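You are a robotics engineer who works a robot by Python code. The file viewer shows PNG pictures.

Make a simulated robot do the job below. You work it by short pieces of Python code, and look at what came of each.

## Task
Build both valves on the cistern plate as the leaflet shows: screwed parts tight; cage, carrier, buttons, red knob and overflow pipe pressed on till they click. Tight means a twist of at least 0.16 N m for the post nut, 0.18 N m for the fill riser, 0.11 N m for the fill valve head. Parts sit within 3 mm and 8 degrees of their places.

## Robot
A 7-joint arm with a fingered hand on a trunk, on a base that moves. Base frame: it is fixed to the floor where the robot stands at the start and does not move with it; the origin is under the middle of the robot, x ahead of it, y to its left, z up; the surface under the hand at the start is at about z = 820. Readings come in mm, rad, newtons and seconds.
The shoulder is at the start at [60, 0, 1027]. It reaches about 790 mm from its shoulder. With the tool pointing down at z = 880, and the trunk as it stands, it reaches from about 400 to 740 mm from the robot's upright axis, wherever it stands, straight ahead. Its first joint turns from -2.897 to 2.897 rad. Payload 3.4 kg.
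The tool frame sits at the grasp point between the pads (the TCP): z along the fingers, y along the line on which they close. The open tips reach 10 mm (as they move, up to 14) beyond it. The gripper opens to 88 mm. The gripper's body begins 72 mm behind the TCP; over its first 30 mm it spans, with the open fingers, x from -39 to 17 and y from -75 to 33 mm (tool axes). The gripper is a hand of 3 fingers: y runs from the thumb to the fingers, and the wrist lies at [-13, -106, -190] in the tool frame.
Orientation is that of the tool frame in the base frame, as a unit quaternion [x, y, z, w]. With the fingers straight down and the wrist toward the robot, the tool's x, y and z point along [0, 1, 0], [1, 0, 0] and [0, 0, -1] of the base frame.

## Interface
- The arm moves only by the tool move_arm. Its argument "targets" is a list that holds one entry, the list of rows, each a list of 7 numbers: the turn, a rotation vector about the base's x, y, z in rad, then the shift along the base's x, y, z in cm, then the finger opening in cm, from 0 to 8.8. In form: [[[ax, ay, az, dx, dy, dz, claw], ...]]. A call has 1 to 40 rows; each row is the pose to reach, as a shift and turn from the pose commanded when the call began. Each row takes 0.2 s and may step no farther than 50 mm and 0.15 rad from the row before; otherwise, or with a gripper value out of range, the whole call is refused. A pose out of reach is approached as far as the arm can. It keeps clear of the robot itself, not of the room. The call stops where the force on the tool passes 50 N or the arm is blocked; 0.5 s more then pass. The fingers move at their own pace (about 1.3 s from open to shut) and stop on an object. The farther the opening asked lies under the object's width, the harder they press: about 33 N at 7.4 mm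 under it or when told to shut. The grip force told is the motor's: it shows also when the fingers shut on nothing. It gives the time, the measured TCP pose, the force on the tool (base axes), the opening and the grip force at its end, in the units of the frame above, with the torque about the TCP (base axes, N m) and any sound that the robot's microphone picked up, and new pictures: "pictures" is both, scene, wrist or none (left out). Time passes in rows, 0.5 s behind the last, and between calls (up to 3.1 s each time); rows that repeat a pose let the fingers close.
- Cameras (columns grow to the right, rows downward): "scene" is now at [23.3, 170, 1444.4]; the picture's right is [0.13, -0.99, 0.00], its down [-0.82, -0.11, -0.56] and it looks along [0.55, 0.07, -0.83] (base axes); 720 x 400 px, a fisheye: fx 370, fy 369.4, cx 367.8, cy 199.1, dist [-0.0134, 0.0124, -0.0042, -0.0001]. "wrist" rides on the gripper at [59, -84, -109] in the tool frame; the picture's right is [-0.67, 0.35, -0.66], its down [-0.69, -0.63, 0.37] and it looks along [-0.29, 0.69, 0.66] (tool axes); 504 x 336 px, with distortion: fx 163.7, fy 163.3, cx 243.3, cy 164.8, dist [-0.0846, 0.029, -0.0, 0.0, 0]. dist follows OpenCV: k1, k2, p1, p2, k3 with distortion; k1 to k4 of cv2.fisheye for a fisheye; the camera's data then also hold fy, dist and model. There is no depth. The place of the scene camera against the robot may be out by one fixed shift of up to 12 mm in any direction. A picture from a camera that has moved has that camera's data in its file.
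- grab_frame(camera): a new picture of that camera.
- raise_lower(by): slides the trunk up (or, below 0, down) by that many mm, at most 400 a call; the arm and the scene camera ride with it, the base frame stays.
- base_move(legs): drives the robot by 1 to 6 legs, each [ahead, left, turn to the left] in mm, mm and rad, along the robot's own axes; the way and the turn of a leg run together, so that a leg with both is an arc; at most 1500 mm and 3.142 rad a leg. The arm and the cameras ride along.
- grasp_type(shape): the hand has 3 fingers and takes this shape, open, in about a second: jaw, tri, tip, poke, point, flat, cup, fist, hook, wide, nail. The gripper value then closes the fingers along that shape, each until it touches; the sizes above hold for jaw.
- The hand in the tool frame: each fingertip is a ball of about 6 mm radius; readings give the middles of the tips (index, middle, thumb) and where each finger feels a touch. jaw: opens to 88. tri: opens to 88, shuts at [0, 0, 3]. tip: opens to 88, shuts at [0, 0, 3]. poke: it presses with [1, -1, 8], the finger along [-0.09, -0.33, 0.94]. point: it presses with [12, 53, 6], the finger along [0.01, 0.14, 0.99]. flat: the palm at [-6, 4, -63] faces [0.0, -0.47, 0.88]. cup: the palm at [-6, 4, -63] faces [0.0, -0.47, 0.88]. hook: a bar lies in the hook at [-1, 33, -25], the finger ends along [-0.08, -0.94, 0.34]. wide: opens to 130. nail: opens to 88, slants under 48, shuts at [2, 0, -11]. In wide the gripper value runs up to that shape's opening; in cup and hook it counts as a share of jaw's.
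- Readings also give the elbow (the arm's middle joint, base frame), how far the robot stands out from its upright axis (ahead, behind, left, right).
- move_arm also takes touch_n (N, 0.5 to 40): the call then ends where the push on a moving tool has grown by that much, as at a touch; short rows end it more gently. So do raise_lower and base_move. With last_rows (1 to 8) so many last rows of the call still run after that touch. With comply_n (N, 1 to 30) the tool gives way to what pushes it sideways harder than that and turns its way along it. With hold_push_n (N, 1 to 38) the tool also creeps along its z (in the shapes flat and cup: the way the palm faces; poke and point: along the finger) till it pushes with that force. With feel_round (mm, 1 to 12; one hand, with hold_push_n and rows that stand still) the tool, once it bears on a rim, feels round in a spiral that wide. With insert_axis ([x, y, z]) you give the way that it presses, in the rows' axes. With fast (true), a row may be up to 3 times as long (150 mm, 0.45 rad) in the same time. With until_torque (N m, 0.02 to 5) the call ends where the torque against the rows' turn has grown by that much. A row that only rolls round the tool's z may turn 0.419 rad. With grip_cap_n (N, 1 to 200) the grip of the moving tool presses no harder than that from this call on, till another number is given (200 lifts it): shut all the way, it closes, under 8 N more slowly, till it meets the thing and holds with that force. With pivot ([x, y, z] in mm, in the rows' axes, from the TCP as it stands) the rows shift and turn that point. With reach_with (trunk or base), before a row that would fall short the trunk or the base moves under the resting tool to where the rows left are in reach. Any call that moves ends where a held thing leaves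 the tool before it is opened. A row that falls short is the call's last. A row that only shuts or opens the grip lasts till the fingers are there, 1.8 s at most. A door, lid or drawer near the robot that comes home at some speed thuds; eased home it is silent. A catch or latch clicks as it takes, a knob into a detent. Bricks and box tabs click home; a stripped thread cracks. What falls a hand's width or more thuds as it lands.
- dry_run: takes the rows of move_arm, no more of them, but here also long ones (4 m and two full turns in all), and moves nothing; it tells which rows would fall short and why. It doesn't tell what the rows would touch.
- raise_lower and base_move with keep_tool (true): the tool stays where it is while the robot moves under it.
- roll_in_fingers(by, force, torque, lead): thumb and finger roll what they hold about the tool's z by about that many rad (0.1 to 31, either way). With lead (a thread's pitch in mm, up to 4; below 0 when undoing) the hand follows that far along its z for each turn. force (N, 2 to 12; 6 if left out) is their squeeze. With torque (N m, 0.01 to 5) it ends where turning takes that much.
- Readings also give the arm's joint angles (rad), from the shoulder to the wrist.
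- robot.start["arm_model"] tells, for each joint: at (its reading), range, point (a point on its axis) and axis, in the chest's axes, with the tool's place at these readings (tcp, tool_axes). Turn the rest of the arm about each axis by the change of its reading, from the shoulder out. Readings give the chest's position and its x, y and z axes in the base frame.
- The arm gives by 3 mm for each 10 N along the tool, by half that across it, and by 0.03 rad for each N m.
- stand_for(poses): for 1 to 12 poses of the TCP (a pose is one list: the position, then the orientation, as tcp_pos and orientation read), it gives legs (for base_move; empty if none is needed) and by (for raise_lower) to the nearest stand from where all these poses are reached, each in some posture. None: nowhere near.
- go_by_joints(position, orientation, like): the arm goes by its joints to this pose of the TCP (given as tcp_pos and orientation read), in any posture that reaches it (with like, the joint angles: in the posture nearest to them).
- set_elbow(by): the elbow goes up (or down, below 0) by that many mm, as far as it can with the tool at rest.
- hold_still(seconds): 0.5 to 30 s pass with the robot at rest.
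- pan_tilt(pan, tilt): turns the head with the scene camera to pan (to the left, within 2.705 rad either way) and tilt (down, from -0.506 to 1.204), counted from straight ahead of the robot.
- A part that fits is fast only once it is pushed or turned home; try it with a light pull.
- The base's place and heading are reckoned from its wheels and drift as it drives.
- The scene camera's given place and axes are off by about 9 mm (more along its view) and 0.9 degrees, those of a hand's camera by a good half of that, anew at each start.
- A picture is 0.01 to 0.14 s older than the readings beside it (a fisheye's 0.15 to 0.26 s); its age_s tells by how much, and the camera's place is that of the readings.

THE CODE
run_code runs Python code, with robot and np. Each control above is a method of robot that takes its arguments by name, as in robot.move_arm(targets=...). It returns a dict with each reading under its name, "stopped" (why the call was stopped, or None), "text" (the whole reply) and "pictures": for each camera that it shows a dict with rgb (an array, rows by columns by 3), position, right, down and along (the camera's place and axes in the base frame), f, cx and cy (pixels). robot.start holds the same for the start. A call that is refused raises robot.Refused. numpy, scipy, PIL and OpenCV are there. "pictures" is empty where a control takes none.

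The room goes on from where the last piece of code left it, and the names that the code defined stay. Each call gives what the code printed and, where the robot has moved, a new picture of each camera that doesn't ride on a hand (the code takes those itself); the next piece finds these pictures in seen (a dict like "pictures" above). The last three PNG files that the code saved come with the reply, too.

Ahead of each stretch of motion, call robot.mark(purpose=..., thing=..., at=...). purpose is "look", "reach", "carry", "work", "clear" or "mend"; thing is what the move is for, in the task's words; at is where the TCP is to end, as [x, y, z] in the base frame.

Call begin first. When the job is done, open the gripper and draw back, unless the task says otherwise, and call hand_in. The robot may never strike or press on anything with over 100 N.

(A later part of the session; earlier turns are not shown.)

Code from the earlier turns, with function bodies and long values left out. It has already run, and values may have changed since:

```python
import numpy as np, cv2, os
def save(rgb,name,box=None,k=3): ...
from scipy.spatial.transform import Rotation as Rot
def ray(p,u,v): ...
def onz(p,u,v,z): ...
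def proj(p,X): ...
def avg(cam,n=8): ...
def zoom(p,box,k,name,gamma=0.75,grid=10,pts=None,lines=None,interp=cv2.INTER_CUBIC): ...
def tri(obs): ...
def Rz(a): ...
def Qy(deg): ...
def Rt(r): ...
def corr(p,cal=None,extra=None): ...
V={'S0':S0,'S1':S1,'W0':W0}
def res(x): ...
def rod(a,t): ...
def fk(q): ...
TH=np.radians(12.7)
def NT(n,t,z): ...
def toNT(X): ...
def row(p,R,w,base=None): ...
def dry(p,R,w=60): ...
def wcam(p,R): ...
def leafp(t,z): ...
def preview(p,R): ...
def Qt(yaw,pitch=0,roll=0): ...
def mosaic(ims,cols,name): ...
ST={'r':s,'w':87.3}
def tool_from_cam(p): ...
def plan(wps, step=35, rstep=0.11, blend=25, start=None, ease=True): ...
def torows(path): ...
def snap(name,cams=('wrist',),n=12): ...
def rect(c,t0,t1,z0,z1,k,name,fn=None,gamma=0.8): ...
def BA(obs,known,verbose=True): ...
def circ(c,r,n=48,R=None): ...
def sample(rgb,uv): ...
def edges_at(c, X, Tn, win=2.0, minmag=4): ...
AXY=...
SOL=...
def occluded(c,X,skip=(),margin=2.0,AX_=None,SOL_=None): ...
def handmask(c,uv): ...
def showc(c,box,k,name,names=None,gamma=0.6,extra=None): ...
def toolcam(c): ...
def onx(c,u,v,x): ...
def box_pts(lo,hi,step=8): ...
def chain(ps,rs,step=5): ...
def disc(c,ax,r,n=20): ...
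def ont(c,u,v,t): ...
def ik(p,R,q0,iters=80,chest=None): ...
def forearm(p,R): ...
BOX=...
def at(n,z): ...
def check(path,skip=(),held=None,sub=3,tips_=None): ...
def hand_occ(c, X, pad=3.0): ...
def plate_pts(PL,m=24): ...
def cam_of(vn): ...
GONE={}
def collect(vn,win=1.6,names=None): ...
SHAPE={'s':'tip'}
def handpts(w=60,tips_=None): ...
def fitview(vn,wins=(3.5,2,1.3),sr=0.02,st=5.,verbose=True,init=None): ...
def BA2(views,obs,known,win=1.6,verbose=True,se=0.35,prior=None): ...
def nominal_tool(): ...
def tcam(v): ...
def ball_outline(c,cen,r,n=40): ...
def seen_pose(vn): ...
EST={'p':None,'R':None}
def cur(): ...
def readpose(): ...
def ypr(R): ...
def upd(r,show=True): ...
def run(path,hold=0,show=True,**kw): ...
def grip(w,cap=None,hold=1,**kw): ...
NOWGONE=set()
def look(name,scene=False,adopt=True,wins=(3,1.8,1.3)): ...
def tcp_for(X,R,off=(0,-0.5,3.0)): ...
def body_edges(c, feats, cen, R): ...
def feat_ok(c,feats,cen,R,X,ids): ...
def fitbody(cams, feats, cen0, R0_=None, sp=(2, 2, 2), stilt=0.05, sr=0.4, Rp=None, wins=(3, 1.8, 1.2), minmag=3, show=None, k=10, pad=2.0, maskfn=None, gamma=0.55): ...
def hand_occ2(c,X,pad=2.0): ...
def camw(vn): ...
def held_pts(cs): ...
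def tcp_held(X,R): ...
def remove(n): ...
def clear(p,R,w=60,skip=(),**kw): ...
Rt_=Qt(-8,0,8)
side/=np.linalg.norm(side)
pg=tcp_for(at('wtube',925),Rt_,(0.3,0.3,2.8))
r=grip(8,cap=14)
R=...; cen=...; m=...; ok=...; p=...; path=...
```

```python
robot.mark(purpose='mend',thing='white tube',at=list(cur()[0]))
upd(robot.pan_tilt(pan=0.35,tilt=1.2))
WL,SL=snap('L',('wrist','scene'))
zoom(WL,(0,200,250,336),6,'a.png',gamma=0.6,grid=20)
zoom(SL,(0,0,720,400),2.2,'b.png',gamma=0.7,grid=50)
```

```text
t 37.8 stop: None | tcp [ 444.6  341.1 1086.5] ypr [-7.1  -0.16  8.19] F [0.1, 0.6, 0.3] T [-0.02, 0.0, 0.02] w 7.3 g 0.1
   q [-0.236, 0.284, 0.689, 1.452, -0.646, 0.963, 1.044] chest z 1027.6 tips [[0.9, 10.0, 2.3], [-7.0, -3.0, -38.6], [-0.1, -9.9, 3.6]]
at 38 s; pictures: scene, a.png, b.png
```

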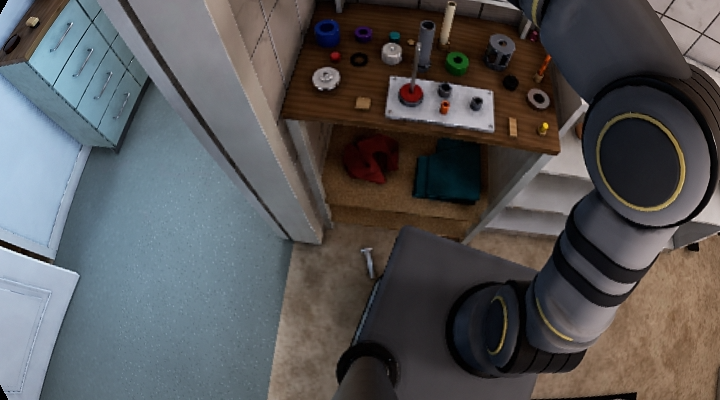

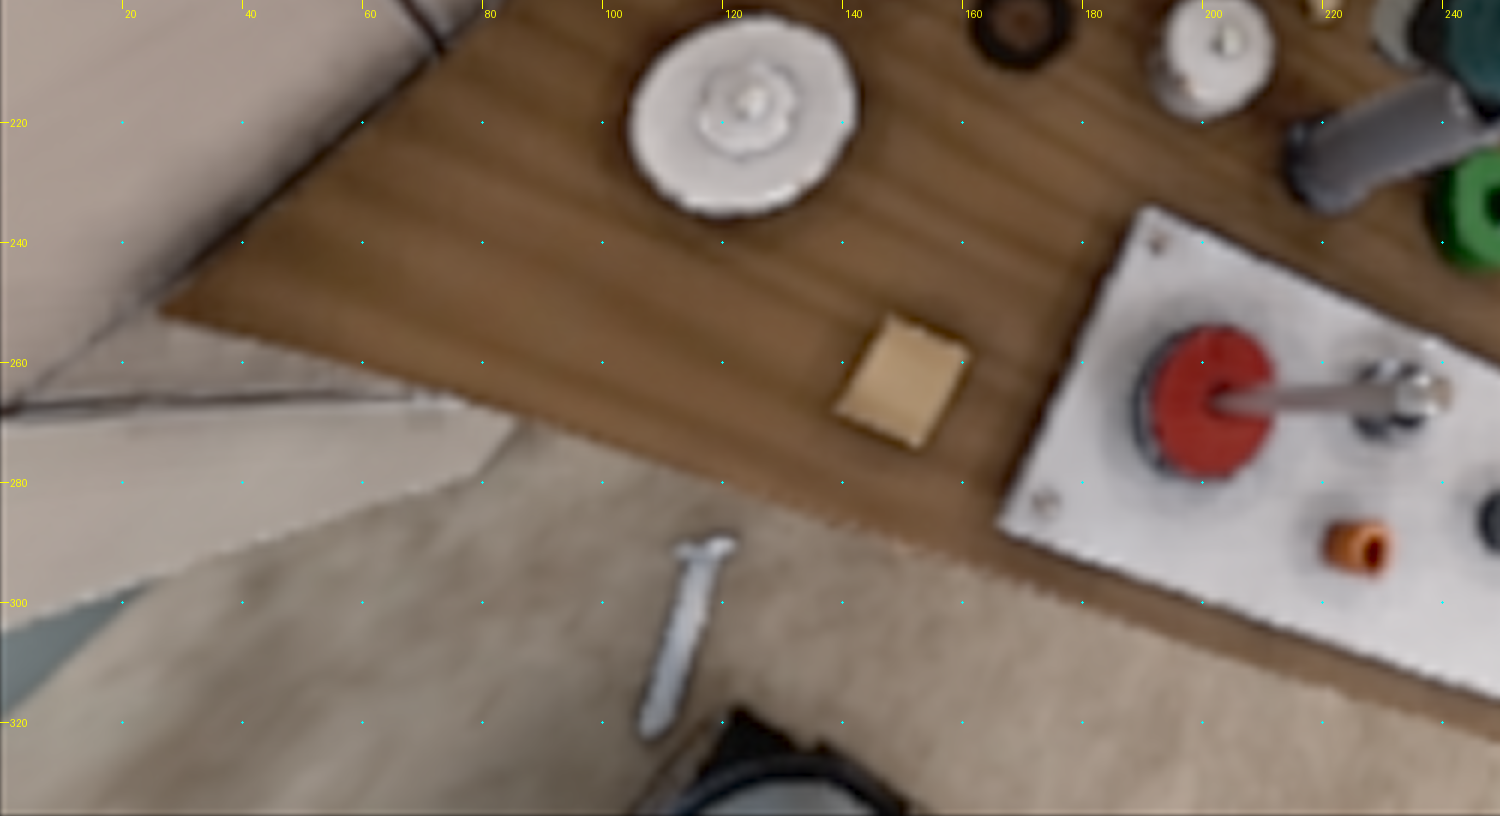

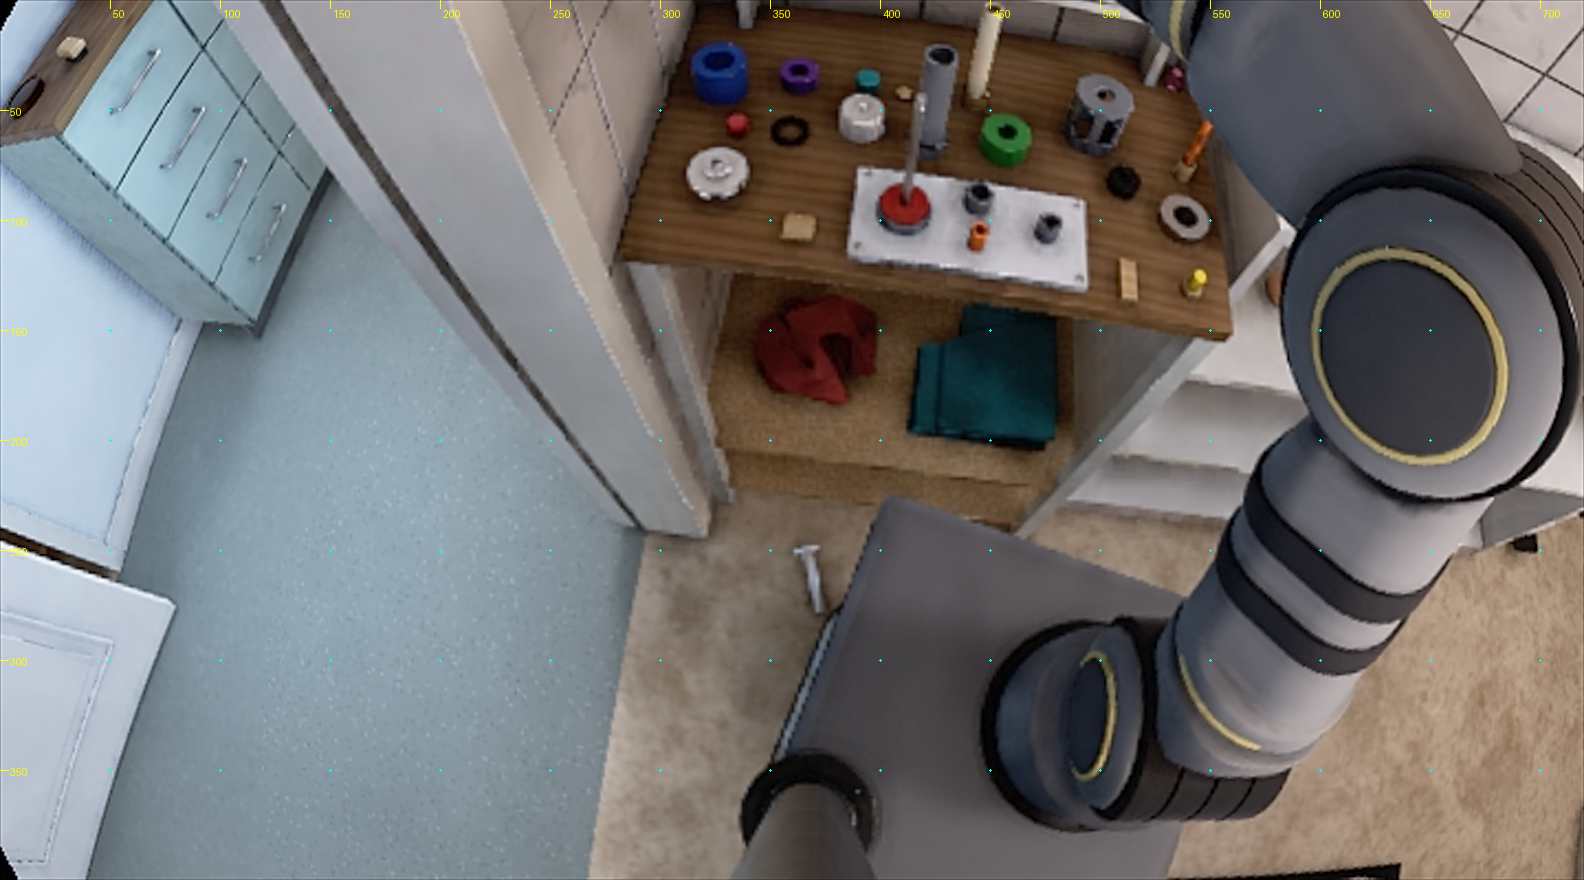

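```python
GONE['WL']=set(NOWGONE); GONE['SL']=set(NOWGONE)
cW=fitview('WL',sr=0.003,st=1.5); cS=fitview('SL',sr=0.004,st=1.5)
zoom(cS,(340,230,400,295),14,'a.png',gamma=0.8)
fl=onz(cW,117.3,290.7,21); tp=onz(cW,108.5,321.5,9); print(fl,tp,np.linalg.norm(fl-tp))
print(onz(cS,366.7,250,21),onz(cS,372.5,277.5,9))
for z in (870,850,830,800): print(z,[onz(cS,u,v,z).round(0)[:2] for u,v in[(402,225),(537,271),(350,345)]])
print('floor',[onz(cS,u,v,0).round(0)[:2] for u,v in[(322,244),(293,241),(333,227),(462,245),(385,278),(268,398),(80,275),(636,393)]])
mid=(fl+tp)/2; d=(fl-tp); print(np.degrees(np.arctan2(d[1],d[0])))
g=tp+(fl-tp)*0.3
def Qb(yaw,pitch=0,roll=0): return Qt(yaw-np.degrees(TH),pitch,roll)
for yaw in (-60,-90,90,120,0):
    print(yaw,robot.stand_for(poses=[list(g)+list(Qb(yaw).as_quat()),list(g+[0,0,120])+list(Qb(yaw).as_quat())])['text'])
```

```text
WL n 271 [('blue_i', 19), ('blue_o', 19), ('purple_i', 10), ('purple_o', 12), ('green_i', 10), ('green_o', 13), ('cage_i', 10), ('cage_o', 9), ('chrome_i', 12), ('chrome_o', 14), ('washer_i', 13), ('washer_o', 14), ('teal_o', 6), ('inlet_i', 9), ('carrier_o', 32), ('head_o', 14), ('knob_o', 7), ('plate', 48)] mad 0.14 
  rot [ 0.0004 -0.0034  0.0001] [0.0012 0.0023 0.0007] tr [-1.92 -0.71 -1.29] [0.82 0.58 0.51]
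SL n 246 [('blue_i', 16), ('blue_o', 16), ('purple_i', 10), ('purple_o', 11), ('green_i', 11), ('green_o', 15), ('washer_i', 11), ('washer_o', 12), ('teal_o', 6), ('riser_i', 13), ('osock_i', 12), ('inlet_i', 7), ('carrier_o', 19), ('head_o', 13), ('knob_o', 7), ('plate', 67)] mad 0.22 
  rot [ 0.0011  0.     -0.0022] [0.0011 0.0016 0.001 ] tr [ 1.76 -0.3   0.21] [1.07 1.02 0.88]
[290.42806383 295.99230837  21.        ] [198.04320095 231.18640809   9.        ] 113.48465799872055
[289.11108875 290.734942    21.        ] [197.98189007 232.10285542   9.        ]
870 [array([170., 186.]), array([173., -47.]), array([-30., 195.])]
850 [array([176., 187.]), array([179., -55.]), array([-31., 195.])]
830 [array([182., 187.]), array([185., -64.]), array([-32., 196.])]
800 [array([191., 187.]), array([195., -76.]), array([-34., 196.])]
floor [array([252., 466.]), array([220., 580.]), array([333., 452.]), array([445., -60.]), array([214., 187.]), array([-399.,  431.]), array([-369., 1523.]), array([   52., -1104.])]
35.048794890328715
-60 legs: [[0.0, 0.0, 0.524]]
by: -500.0
-90 legs: [[-75.0, 150.0, 0.0]]
by: -500.0
90 legs: [[75.0, -150.0, 0.0]]
by: -500.0
120 legs: [[-75.0, 75.0, 0.0]]
by: -500.0
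0 legs: [[0.0, -75.0, 0.0]]
by: -500.0
at 38 s; pictures: scene, a.png
```

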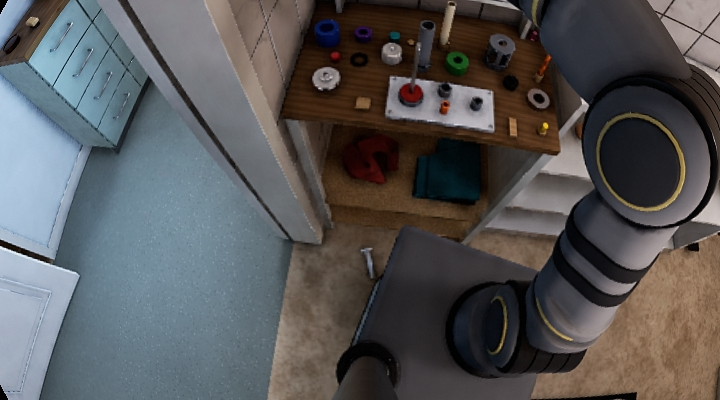

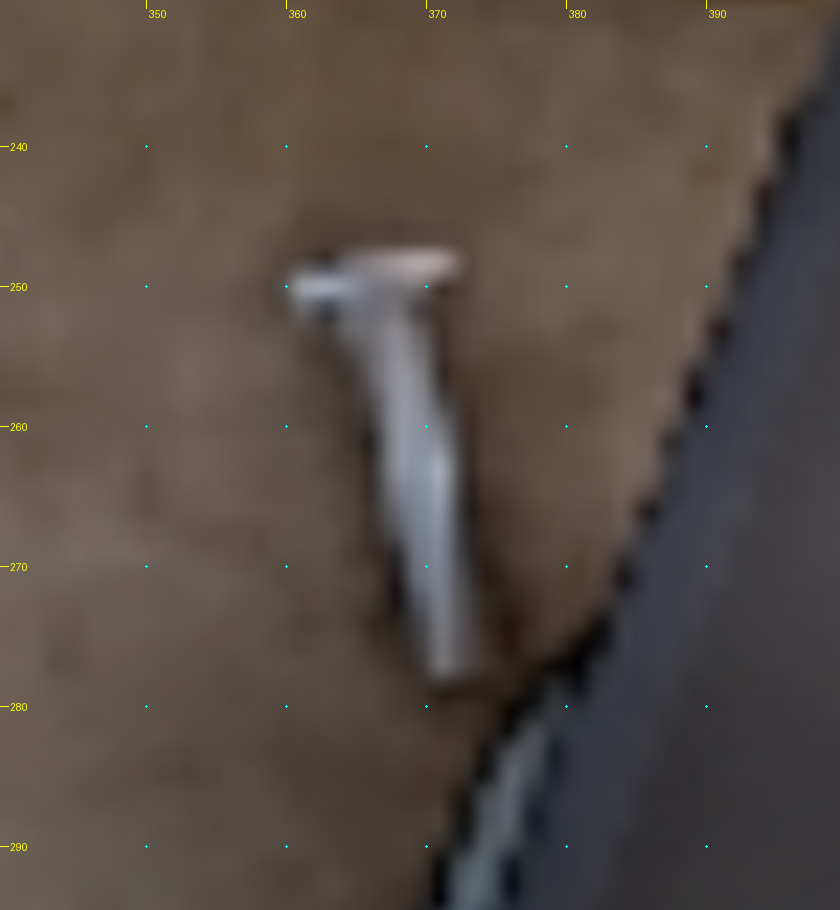

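```python
TUBE_FL=np.array([290,294,21.]); TUBE_TOP=np.array([198,231.5,9.])
BOX['frame']=([335,398,0],[430,560,2100]); BOX['under']=([420,-165,0],[800,402,800]); BOX['floor']=([-900,-900,-100],[900,900,0])
print('frame corner',toNT(np.array([252,466,0.])),'legs',toNT(np.array([[333,452,0.],[445,-60,0]])))
robot.mark(purpose='mend',thing='white tube',at=[226,250,14])
upd(robot.grasp_type(shape='jaw')); SHAPE['s']='jaw'; ST['w']=88
r=upd(robot.base_move(legs=[[0,-160,0]])); print(r['robot x, y, heading'],r['stands out'])
EST['p'],EST['R']=readpose()
SM=snap('M',('scene',))
Rf=Qb(124,0,-6)
q,okk,pts=ik([226,250,14],Rf,[-1,1.3,0,0.9,0,0.5,-1],chest=np.array(r['chest position'])-[0,0,500]); print(q.round(2),okk,pts.round(0))
print(robot.stand_for(poses=[[226,250,14]+list(Rf.as_quat()),[226,250,150]+list(Rf.as_quat())])['text'])
```

```text
frame corner [348.2830363  399.19785398   0.        ] legs [[ 424.2234875   367.73282781    0.        ]
 [ 420.92209979 -156.36363357    0.        ]]
t 38.7 stop: None | tcp [ 444.6  341.1 1086.5] ypr [-7.1  -0.16  8.19] F [0.0, -0.3, 0.1] T [0.03, 0.01, -0.01] w 77.8 g 0.0
   q [-0.236, 0.284, 0.689, 1.452, -0.646, 0.963, 1.044] chest z 1027.6 tips [[3.2, 44.3, 3.9], [-9.1, 41.1, 4.5], [0.1, -48.1, 2.0]]
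t 40.2 stop: None | tcp [ 443.9  180.6 1085.3] ypr [-7.1  -0.16  8.19] F [0.2, 0.5, 0.5] T [-0.01, 0.0, 0.0] w 80.3 g 0.0
   q [-0.236, 0.284, 0.689, 1.452, -0.646, 0.963, 1.044] chest z 1027.9 tips [[4.4, 47.5, 2.6], [-9.5, 50.0, 4.5], [-0.3, -50.3, 1.1]]
[-0.2, -162.0, -0.002] [511.0, 245.0, 389.0, 259.0]
[-0.41  1.79  0.69  1.25 -0.18  0.18 -1.74] True [[  59. -159.  375.]
 [  59. -160.  528.]
 [ 129. -129.  511.]
 [ 278.  -40.  446.]
 [ 301.   28.  369.]
 [ 279.  158.  204.]
 [ 261.  196.  149.]]
legs: [[150.0, 0.0, 0.0]]
by: -500.0
at 40 s; pictures: scene
```

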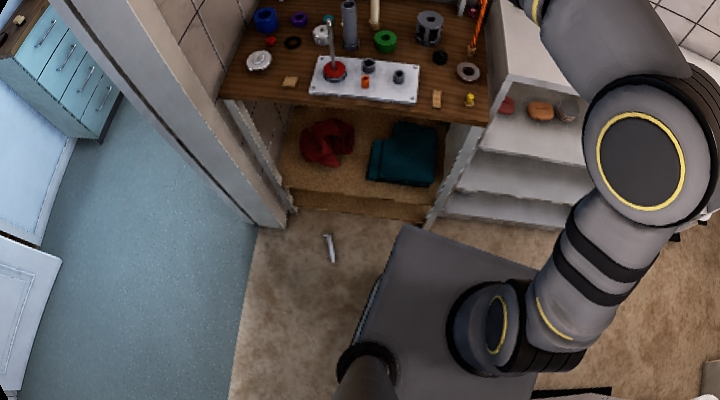

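```python
g=np.array([226,250,14.])
for yaw,pt,ro in [(124,0,-6),(124,0,0),(124,0,10),(124,0,20),(124,0,-25),(124,15,-6),(-56,0,6),(-56,0,30),(110,0,-6)]:
    R=Qb(yaw,pt,ro)
    print(yaw,pt,ro,[robot.stand_for(poses=[list(g+[0,0,dz])+list(R.as_quat())])['text'].replace('\n',' ') for dz in (0,60,150)])
print(robot.dry_run(targets=[torows([(g,Rf,40)])])['text'])
```

```text
124 0 -6 ['legs: [[150.0, 0.0, 0.0]] by: -500.0', 'legs: [[75.0, 0.0, 0.0]] by: -500.0', 'legs: [] by: -500.0']
124 0 0 ['legs: [[75.0, 75.0, 0.0], [0.0, 0.0, -0.262]] by: -500.0', 'legs: [[75.0, 0.0, 0.0]] by: -500.0', 'legs: [] by: -500.0']
124 0 10 ['legs: [[0.0, 150.0, 0.0], [0.0, 0.0, 0.262]] by: -500.0', 'legs: [[150.0, 0.0, 0.0]] by: -500.0', 'legs: [[75.0, 75.0, 0.0]] by: -400.0']
124 0 20 ['legs: [[75.0, 75.0, 0.0]] by: -500.0', 'legs: [[75.0, 75.0, 0.0]] by: -500.0', 'legs: [[0.0, 75.0, 0.0]] by: -500.0']
124 0 -25 ['legs: [[75.0, 0.0, 0.0]] by: -500.0', 'legs: [] by: -500.0', 'legs: [] by: -400.0']
124 15 -6 ['legs: [[150.0, 0.0, 0.0]] by: -500.0', 'legs: [[75.0, 0.0, 0.0]] by: -500.0', 'legs: [] by: -500.0']
-56 0 6 ['legs: [[-150.0, 300.0, 0.0]] by: -500.0', 'legs: [[-75.0, 150.0, 0.0]] by: -500.0', 'legs: [[0.0, 75.0, 0.0]] by: -500.0']
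-56 0 30 ['legs: [[-75.0, 150.0, 0.0]] by: -500.0', 'legs: [[0.0, 75.0, 0.0]] by: -500.0', 'legs: [[0.0, 75.0, 0.0]] by: -500.0']
110 0 -6 ['legs: [[75.0, 0.0, 0.0]] by: -500.0', 'legs: [] by: -500.0', 'legs: [] by: -400.0']
would fall short: row 1 (row 1: the arm would meet the robot's body; short by 423.0 mm and 0.803 rad; the last pose is in reach with the trunk moved by -500.0 mm; with reach_with the robot looks for a place from which the rows are in reach)
fingertips at the last pose, as now bent (base frame): [[196.0, 286.0, 11.0], [207.0, 296.0, 12.0], [255.0, 208.0, 14.0]]
at 43 s; pictures: scene
```

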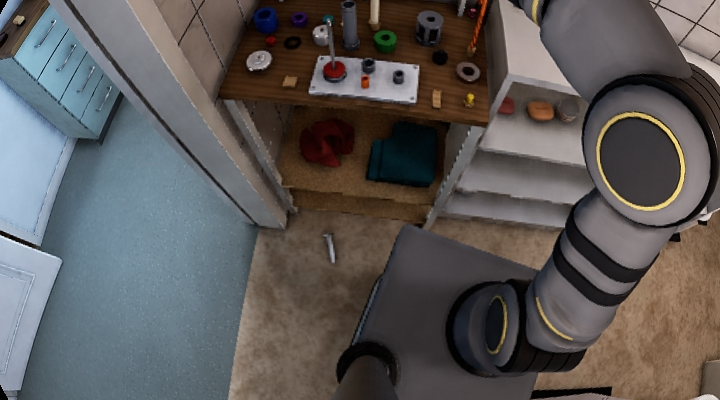

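```python
EST['p'],EST['R']=readpose()
path=plan([(np.array([350,215,1060.]),Qb(45,0,3),60),(np.array([235,248,930.]),Qb(105,0,-4),50),(np.array([226,250,800.]),Rf,45),(np.array([226,250,640.]),Rf,42)],blend=40,step=42,rstep=0.135)
m,ok=check(path)
print(robot.dry_run(targets=[torows(path+[(np.array([226,250,570.]),Rf,42),(np.array([226,250,512.]),Rf,42)])])['text'][:300])
if m>25 and ok:
    r=run(path); print(r['elbow'],r['stands out'])
    print(robot.dry_run(targets=[torows(plan([(np.array([226,250,512.]),Rf,42)]))])['text'][:300])
```

```text
rows 22 D 375 470 [('table', (58.9, 21)), ('under', (68.5, 21)), ('plate', (72.5, 21)), ('post', (79.7, 5)), ('rsock', (91.6, 20))] | every row is in reach
every row is in reach
fingertips at the last pose, as now bent (base frame): [[196.0, 286.0, 509.0], [207.0, 296.0, 510.0], [255.0, 208.0, 512.0]]
t 50.4 stop: None | tcp [227.  249.5 640.3] ypr [111.05   0.09  -5.84] F [-0.6, 0.1, -1.1] T [0.02, 0.0, 0.01] w 42.2 g 0.1
   > joints allow a turn about the tool's z of: [6.283, -2.443]
   q [-0.314, 1.36, 0.742, 1.684, -0.478, 0.155, -1.23] chest z 1027.6 tips [[5.2, 26.9, 3.5], [-8.6, 28.2, 3.4], [0.0, -27.7, 2.4]]
   read-est [ 1.  -0.5  0.3] [-0.0029  0.0014 -0.0044]
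[299.6, -58.3, 1056.5] [369.0, 245.0, 464.0, 259.0]
every row is in reach
fingertips at the last pose, as now bent (base frame): [[208.0, 269.0, 509.0], [219.0, 277.0, 511.0], [243.0, 226.0, 510.0]]
at 50 s; pictures: scene
```

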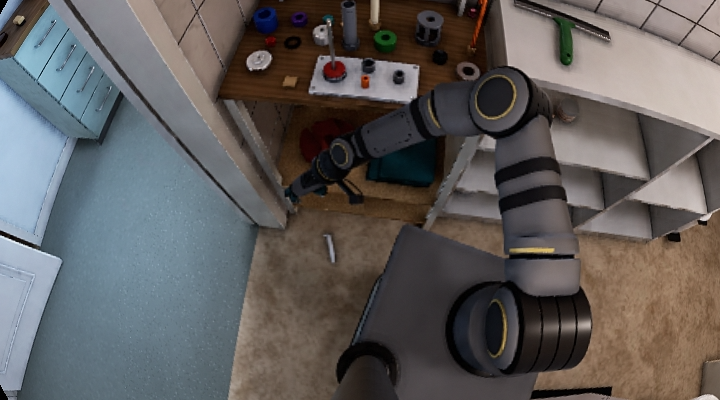

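```python
robot.mark(purpose='mend',thing='white tube',at=[226,250,140])
r=upd(robot.raise_lower(by=-400))
if not r['stopped']:
    r=upd(robot.raise_lower(by=-100))
print(r['trunk travel left (down, up)'])
EST['p'],EST['R']=readpose()
WN,SN=snap('N',('wrist','scene'))
def tube_lines(c,fl,tp):
    ax=(tp-fl)/np.linalg.norm(tp-fl); R=Rot.align_vectors([ax],[[0,0,1]])[0]
    return [proj(c,[fl,tp]),proj(c,circ(fl,21,40,R)),proj(c,circ(tp,9,30,R))]
zoom(WN,(120,130,330,320),6,'a.png',gamma=0.7,lines=tube_lines(WN,TUBE_FL,TUBE_TOP)); zoom(SN,(250,200,400,330),8,'b.png',gamma=0.7,lines=tube_lines(SN,TUBE_FL,TUBE_TOP))
```

```text
t 56.0 stop: None | tcp [226.6 248.6 241.4] ypr [111.05   0.09  -5.84] F [-0.3, 0.3, -0.8] T [0.03, 0.02, -0.01] w 42.2 g 0.1
   q [-0.309, 1.356, 0.747, 1.689, -0.503, 0.159, -1.208] chest z 626.0 tips [[5.2, 26.9, 3.5], [-8.6, 28.2, 3.4], [0.0, -27.7, 2.4]]
t 57.7 stop: None | tcp [225.1 249.  141.4] ypr [111.05   0.09  -5.84] F [-0.3, 0.1, -0.2] T [-0.01, 0.02, 0.0] w 42.2 g 0.1
   q [-0.305, 1.37, 0.754, 1.684, -0.559, 0.161, -1.162] chest z 527.8 tips [[5.2, 26.9, 3.5], [-8.6, 28.2, 3.4], [0.0, -27.7, 2.4]]
[-1.0, 589.0]
at 58 s; pictures: scene, a.png, b.png
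```

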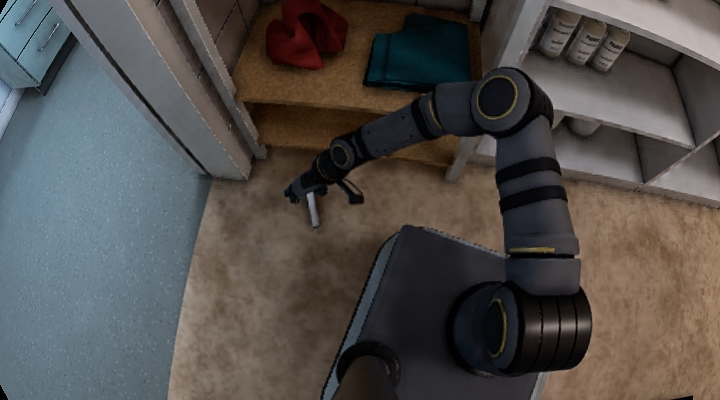

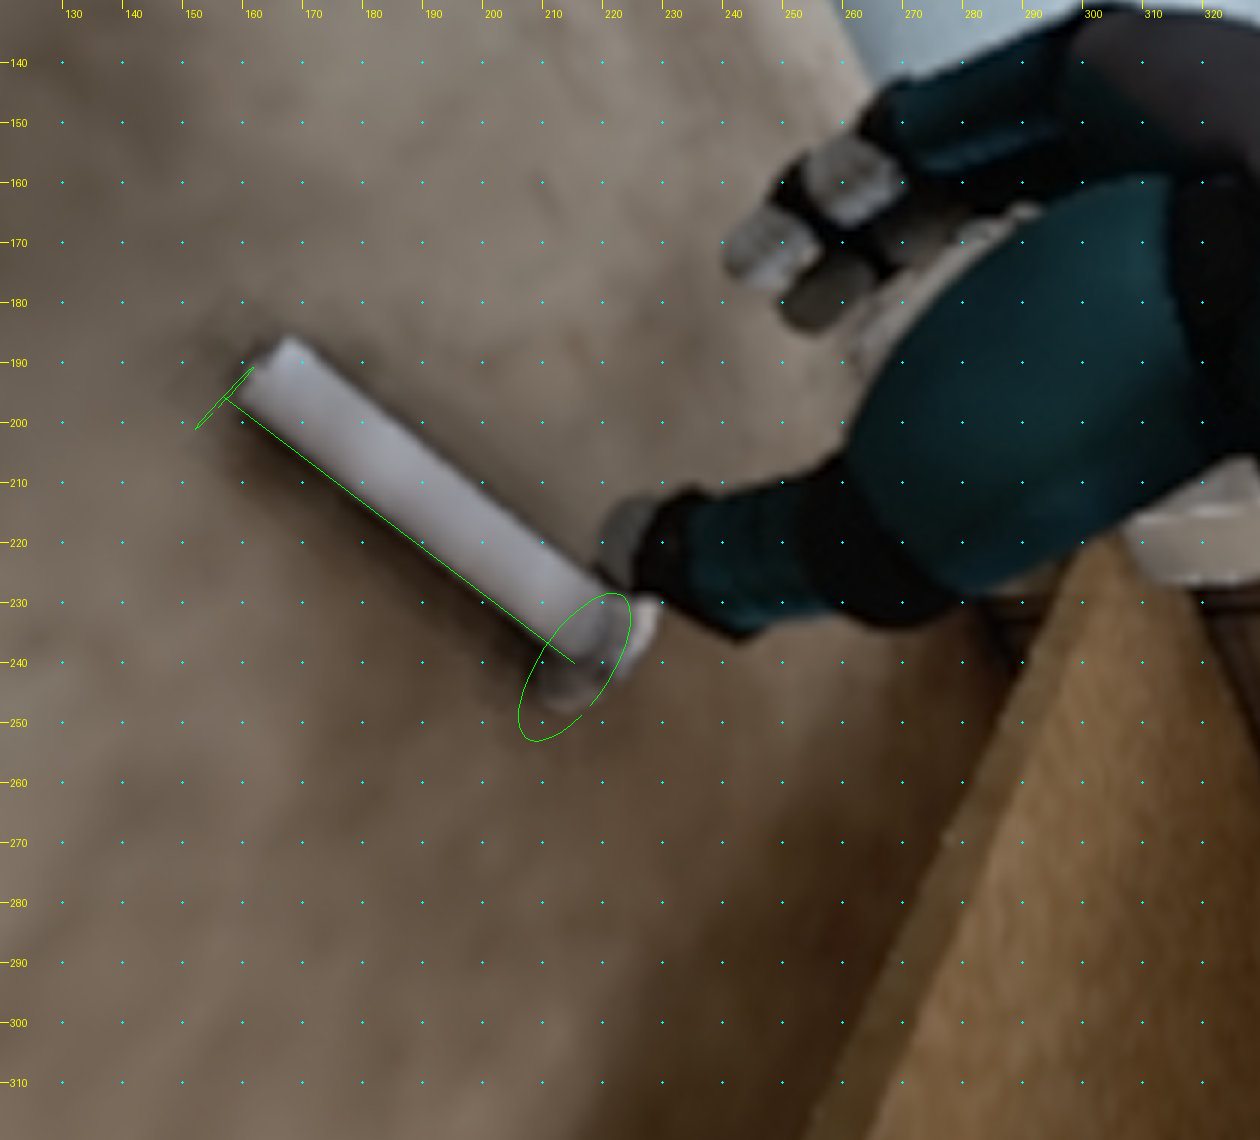

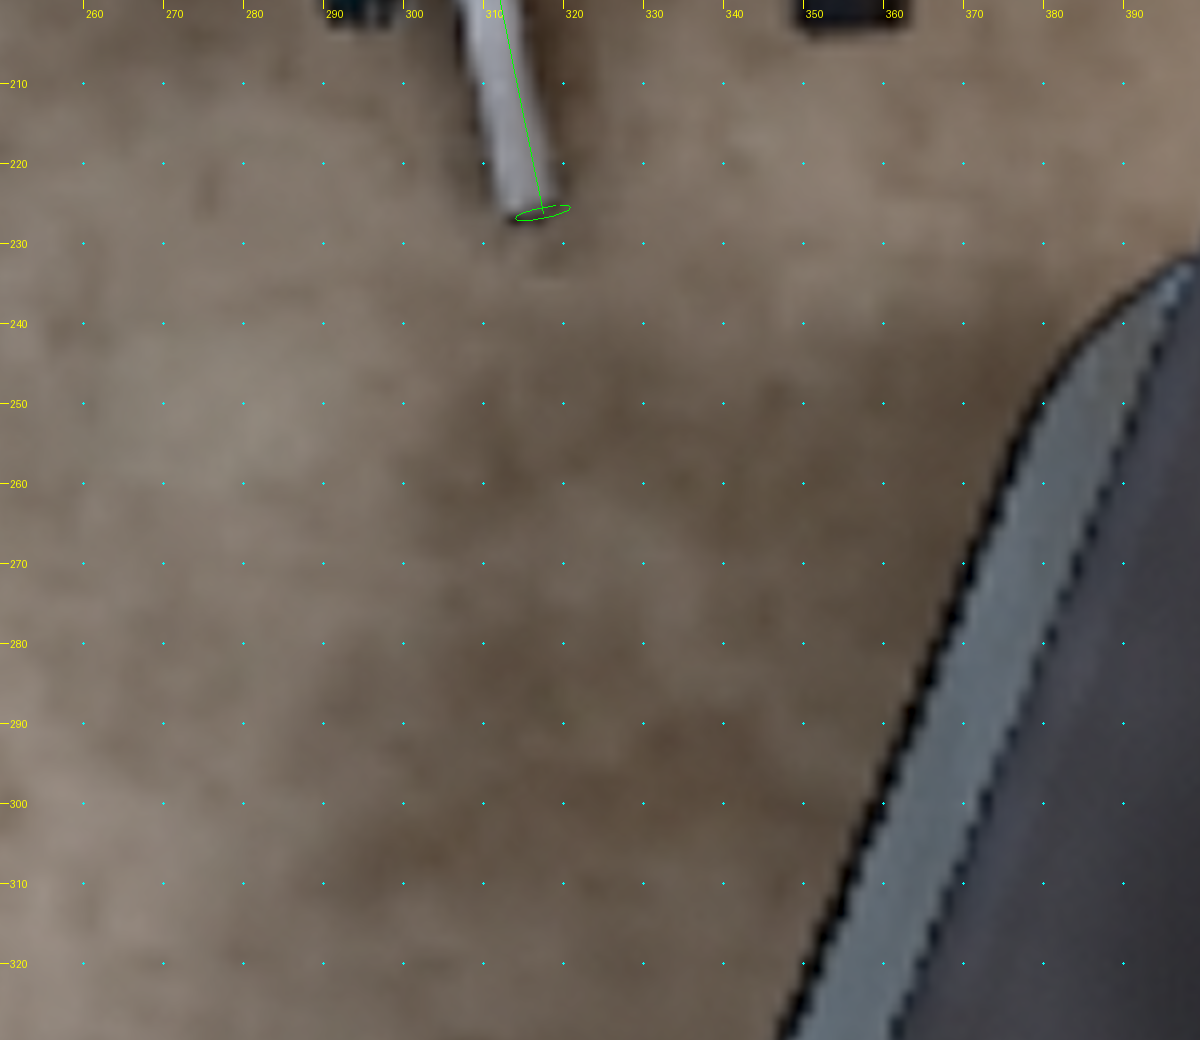

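```python
tp=onz(WN,164,190.5,9); fl=onz(WN,219,235,21); print(tp,fl,np.linalg.norm(tp-fl))
def frame_z(ax): return Rot.align_vectors([np.array(ax)/np.linalg.norm(ax)],[[0,0,1]])[0]
F_lying=[('side',-100,-2,9.1),('rim',0,9,'all'),('rim',-112,21.2,'all')]
cen,Rb=fitbody([WN],[('side',-100,-2,9.1),('rim',0,9,'near')],tp,frame_z(tp-fl),sp=(3,3,0.3),stilt=0.02,sr=0.15,show='a.png')
u=Rb.apply([0,0,1]); print(cen,u,np.degrees(np.arctan2(-u[1],-u[0])))
def floor_R(u):
    x=np.array(u)/np.linalg.norm(u); y=np.cross([0,0,-1.],x); y/=np.linalg.norm(y); return Rot.from_matrix(np.stack([x,y,np.cross(x,y)],1))
uh=u*[1,1,0]/np.linalg.norm(u[:2]); u=uh*np.cos(0.108)-np.array([0,0,np.sin(0.108)])
Rf=floor_R(u); print(ypr(Rf)); g=cen-u*36
path=plan([(tcp_for(g,Rf,(-1.5,0,3))+[0,0,42],Rf,40)],step=30)
m,ok=check(path)
if ok and m>15:
    run(path); WO=snap('O')
    cen,Rb=fitbody([WN,WO],[('side',-100,-2,9.1),('rim',0,9,'near')],cen,frame_z(u),sp=(3,3,4),stilt=0.02,sr=0.15,show='a.png',wins=(4,2,1.3))
    print(cen,Rb.apply([0,0,1]),u)
```

```text
[192.99247426 242.8360574    9.        ] [285.90759616 303.7578458   21.        ] 111.75278152268844
  fit n [105] mad 0.07 cen [192.58 241.84   8.99] [0.2  0.21 0.3 ] tilt deg(x,y) [-47.5 -31.3] [0.3 1.1] dr [-0.03 -0.01]
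[192.5821555  241.83652093   8.99043695] [-0.82966585 -0.54589808 -0.11683267] 33.34385374428068
[110.64   0.    -6.19]
rows 5 D 435 481 [('floor', (49.2, 4)), ('under', (65.8, 0)), ('frame', (162.9, 4)), ('wallL', (183.3, 4)), ('table', (184.2, 0))] | every row is in reach
t 60.2 stop: None | tcp [222.5 259.6  57.8] ypr [111.2   -0.09  -6.38] F [-0.3, -0.2, -0.2] T [0.01, 0.0, 0.02] w 40.4 g 0.0
   > joints allow a turn about the tool's z of: [2.269, -1.047]
   q [-0.372, 1.681, 0.75, 1.396, -0.623, 0.162, -1.267] chest z 527.7 tips [[6.0, 26.2, 3.0], [-8.9, 26.3, 3.1], [0.2, -26.5, 3.0]]
   read-est [ 1.5 -0.9  0.1] [ 0.0032 -0.0019  0.0097]
  fit n [108, 71] mad 0.08 cen [191.66 246.48  -1.88] [0.16 0.44 0.75] tilt deg(x,y) [-47.5 -31.4] [0.2 0.9] dr [ 0.43 -0.1 ]
[191.66431666 246.47511373  -1.87506541] [-0.82906882 -0.54725845 -0.11468685] [-0.83051966 -0.54645986 -0.10779017]
at 60 s; pictures: scene, a.png
```

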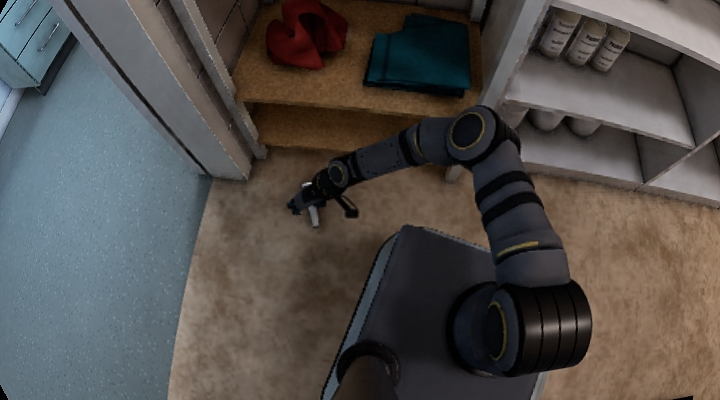

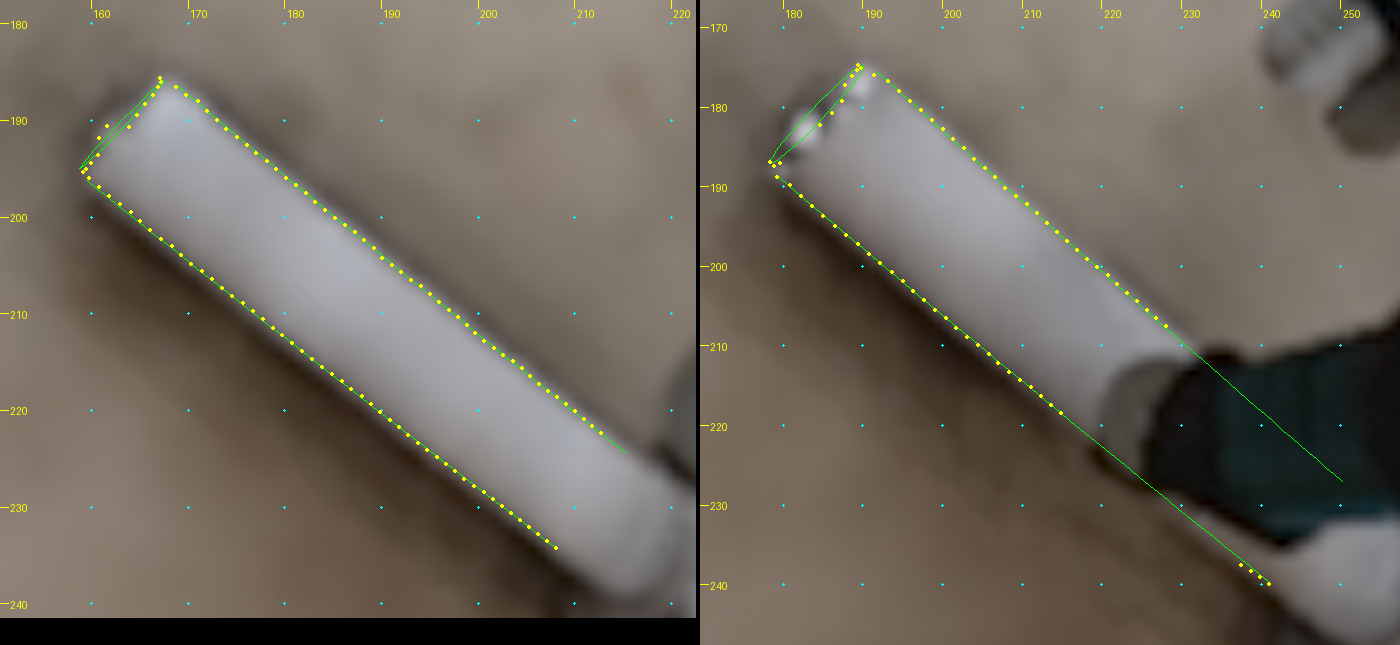

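```python
cen,Rb=fitbody([WO],[('side',-100,-2,9.1),('rim',0,9,'near')],[192.6,241.8,9],frame_z(u),sp=(4,4,0.3),stilt=0.02,sr=0.15,wins=(4,2,1.3))
g=cen-u*36; pg=tcp_for(g,Rf,(-1.5,0,3)); print(g,pg)
V['WO']['pose']=None; V['WO'].pop('pose')
pt=tcam(V['WO']); Rr=readpose()[1]; pO=WO['position']-Rr.apply(pt['position']); print('cam-based tcp',pO,'est',EST['p'],'read',readpose()[0])
EST['p']=pO
run(plan([(pg+[0,0,6],Rf,40)],step=20))
path=plan([(pg+[0,0,-13],Rf,40)],step=3.2,ease=False); n=len(path)
path+=[(pg+[0,0,-13+3],Rf,40),(pg+[0,0,-13+6.5],Rf,40)]
r=run(path,touch_n=3,last_rows=2)
WP=snap('P'); zoom(WP,(170,120,330,280),7,'a.png',gamma=0.6)
```

```text
fit n [72] mad 0.1 cen [192.56 239.78   8.98] [0.24 0.26 0.3 ] tilt deg(x,y) [-47.6 -31.1] [0.2 1.3] dr [-0.15  0.05]
[222.4632291  259.44765867  12.85907707] [220.94731013 258.45022427  15.67991281]
cam-based tcp [220.47821322 260.90504032  56.05252496] est [220.96494415 260.51164154  57.69171883] read [222.5 259.6  57.8]
t 61.3 stop: None | tcp [221.8 259.1  23.9] ypr [111.2   -0.09  -6.38] F [-0.5, 0.2, -0.5] T [0.01, 0.02, 0.04] w 40.4 g 0.1
   > joints allow a turn about the tool's z of: [1.92, -0.698]
   q [-0.372, 1.82, 0.78, 1.265, -0.653, 0.19, -1.339] chest z 527.7 tips [[6.0, 26.2, 3.0], [-8.9, 26.3, 3.1], [0.2, -26.5, 3.0]]
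   read-est [0.9 0.6 2.2] [ 0.0032 -0.0019  0.0097]
t 64.7 stop: None | tcp [222.  257.3  14.6] ypr [111.05  -0.02  -6.23] F [0.0, 0.1, 0.7] T [0.0, -0.01, 0.02] w 39.6 g 0.1
   > joints allow a turn about the tool's z of: [1.745, -0.698]
   > a touch in row 7; it went on from row 8
   q [-0.387, 1.833, 0.768, 1.241, -0.565, 0.185, -1.419] chest z 525.7 tips [[6.0, 26.2, 3.0], [-8.9, 26.3, 3.1], [0.2, -26.5, 3.0]]
   read-est [ 1.1 -1.2  5.4] [ 0.0008 -0.0004  0.0071]
at 65 s; pictures: scene, a.png
```

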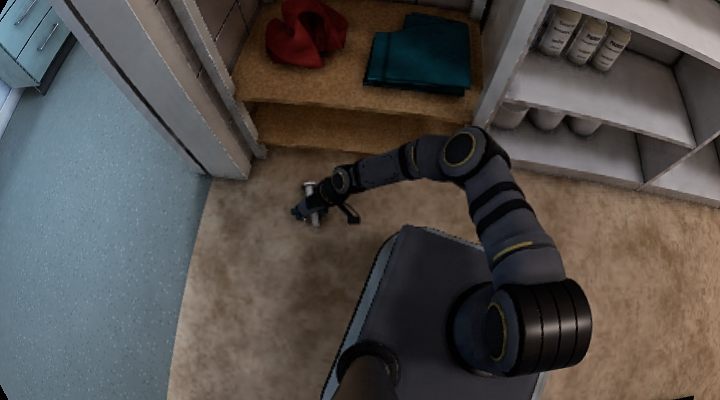

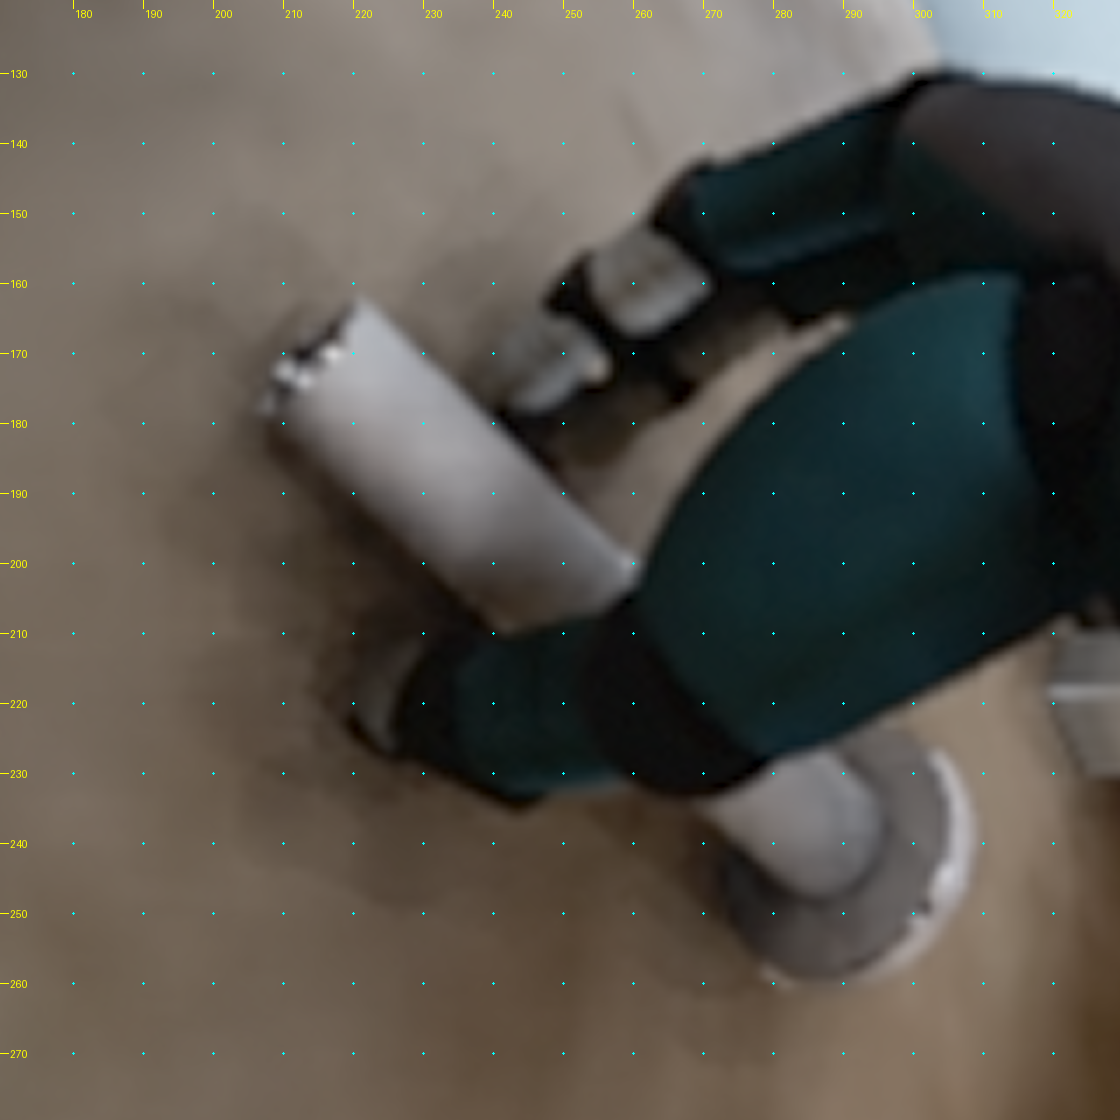

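```python
def toolview(vn):
    c=tcam(V[vn]); c['state']=dict(V[vn]['state'],tcp_pos=[0,0,0],orientation=[0,0,0,1]); return c
F_t2=[('side',-104,-2,9.05),('rim',0,9,'near'),('rim',-110,21.1,'all')]
EST['p'],EST['R']=readpose()
Rx=frame_z([1,0,0])
cen_t,Rb_t=fitbody([toolview('WP')],F_t2,[34.5,0,2],Rx,sp=(4,4,0.7),stilt=0.02,sr=0.15,wins=(4,2,1.3))
print(Rb_t.apply([0,0,1]))
r=grip(6,cap=7,hold=2)
snap('Q'); cen_t,Rb_t=fitbody([toolview('WQ')],F_t2,cen_t*[1,0,1],Rb_t,sp=(3,0.7,3),stilt=0.03,sr=0.15,wins=(4,2,1.3)); print(Rb_t.apply([0,0,1]))
if r['width']>8:
    p,R=cur(); r=run(plan([(p+[0,0,15],R,6)],step=8,ease=False),hold=5)
    snap('R'); cen_t,Rb_t=fitbody([toolview('WR')],F_t2,cen_t*[1,0,1],Rb_t,sp=(3,0.7,3),stilt=0.03,sr=0.15,wins=(4,2,1.3),show='a.png'); print(Rb_t.apply([0,0,1]))
```

```text
fit n [98] mad 0.33 cen [32.77 -0.05 -1.03] [0.41 0.92 1.16] tilt deg(x,y) [57.3  0.3] [0.4 0.5] dr [-0.02 -0.12 -0.32]
[ 0.99995803  0.00454529 -0.00795527]
t 66.0 stop: None | tcp [222.2 257.3  14.7] ypr [111.05  -0.02  -6.23] F [-0.5, 0.5, 1.2] T [0.0, -0.02, 0.0] w 15.8 g 6.9
   > mean force: [0.34, -0.11, -0.14]
   > touch: [[5.3, 9.8, 2.2], [-8.8, 9.2, 0.5], [0.2, -7.4, -0.4]]
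   > joints allow a turn about the tool's z of: [1.745, -0.698]
   q [-0.387, 1.831, 0.768, 1.241, -0.565, 0.185, -1.419] chest z 525.7 tips [[4.8, 12.1, 3.0], [-8.7, 13.4, 3.0], [0.4, -13.6, 1.9]]
   read-est [0.2 0.  0.1] [0. 0. 0.]
  fit n [100] mad 0.23 cen [33.61  1.76 -4.93] [0.45 0.99 1.16] tilt deg(x,y) [57.2  1.4] [0.4 0.4] dr [-0.17 -0.38 -0.64]
[ 0.99894215  0.02470226 -0.03878642]
t 67.5 stop: None | tcp [222.5 256.7  27.6] ypr [111.05  -0.02  -6.23] F [-0.2, 0.4, -0.9] T [0.01, 0.03, -0.01] w 15.8 g 6.6
   > mean force: [-0.37, 0.07, -0.31]
   > touch: [[4.6, 9.6, 2.1], [-8.4, 10.0, 1.9], [0.1, -7.7, 0.5]]
   > joints allow a turn about the tool's z of: [1.92, -0.873]
   q [-0.38, 1.77, 0.752, 1.306, -0.555, 0.171, -1.389] chest z 525.7 tips [[4.8, 12.1, 3.0], [-8.7, 13.4, 3.0], [-0.7, -12.2, 2.0]]
   read-est [ 0.5 -0.6 -2. ] [-0.  0.  0.]
  fit n [99] mad 0.21 cen [34.05  0.28 -7.3 ] [0.28 0.63 0.74] tilt deg(x,y) [57.2  1.6] [0.3 0.3] dr [-0.24  0.1  -0.1 ]
[ 0.99827065  0.02803375 -0.05167019]
at 68 s; pictures: scene, a.png
```

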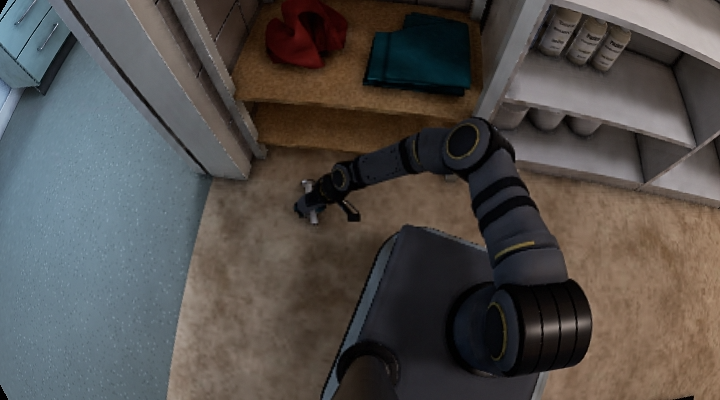

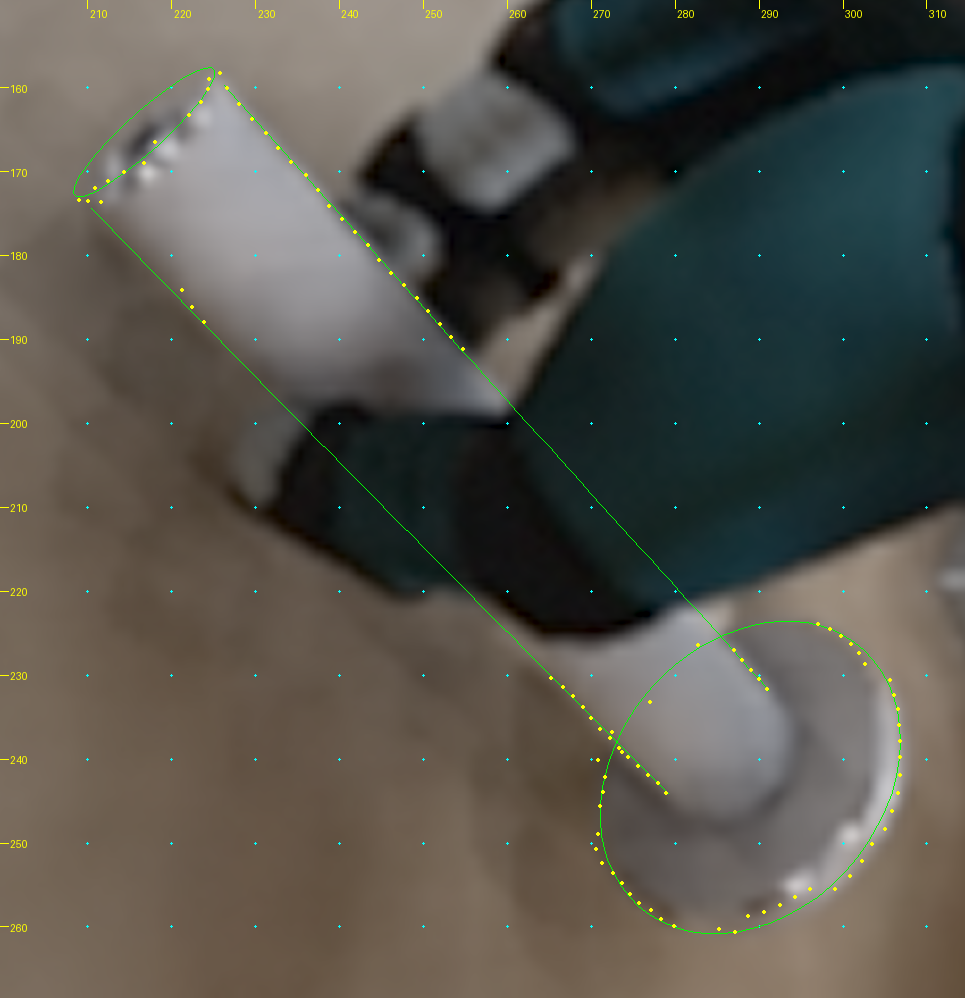

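```python
snap('S'); c2,R2=fitbody([toolview('WS')],F_t2,cen_t,Rb_t,sp=(3,0.7,3),stilt=0.03,sr=0.15,wins=(2,1.3)); print(R2.apply([0,0,1]))
ims=[zoom(V[v],(195,145,315,270),4.3,None,gamma=0.6) for v in('WQ','WR','WS')]; mosaic(ims,3,'a.png')
d=np.abs(V['WS']['rgb']-V['WR']['rgb'])[150:260,200:310].mean(); print(d)
```

```text
fit n [101] mad 0.25 cen [33.99  0.45 -7.22] [0.27 0.58 0.69] tilt deg(x,y) [57.2  1.8] [0.3 0.3] dr [-0.29  0.1  -0.13]
[ 0.9983001   0.03202798 -0.04869404]
0.33988292011019283
at 68 s; pictures: a.png
```

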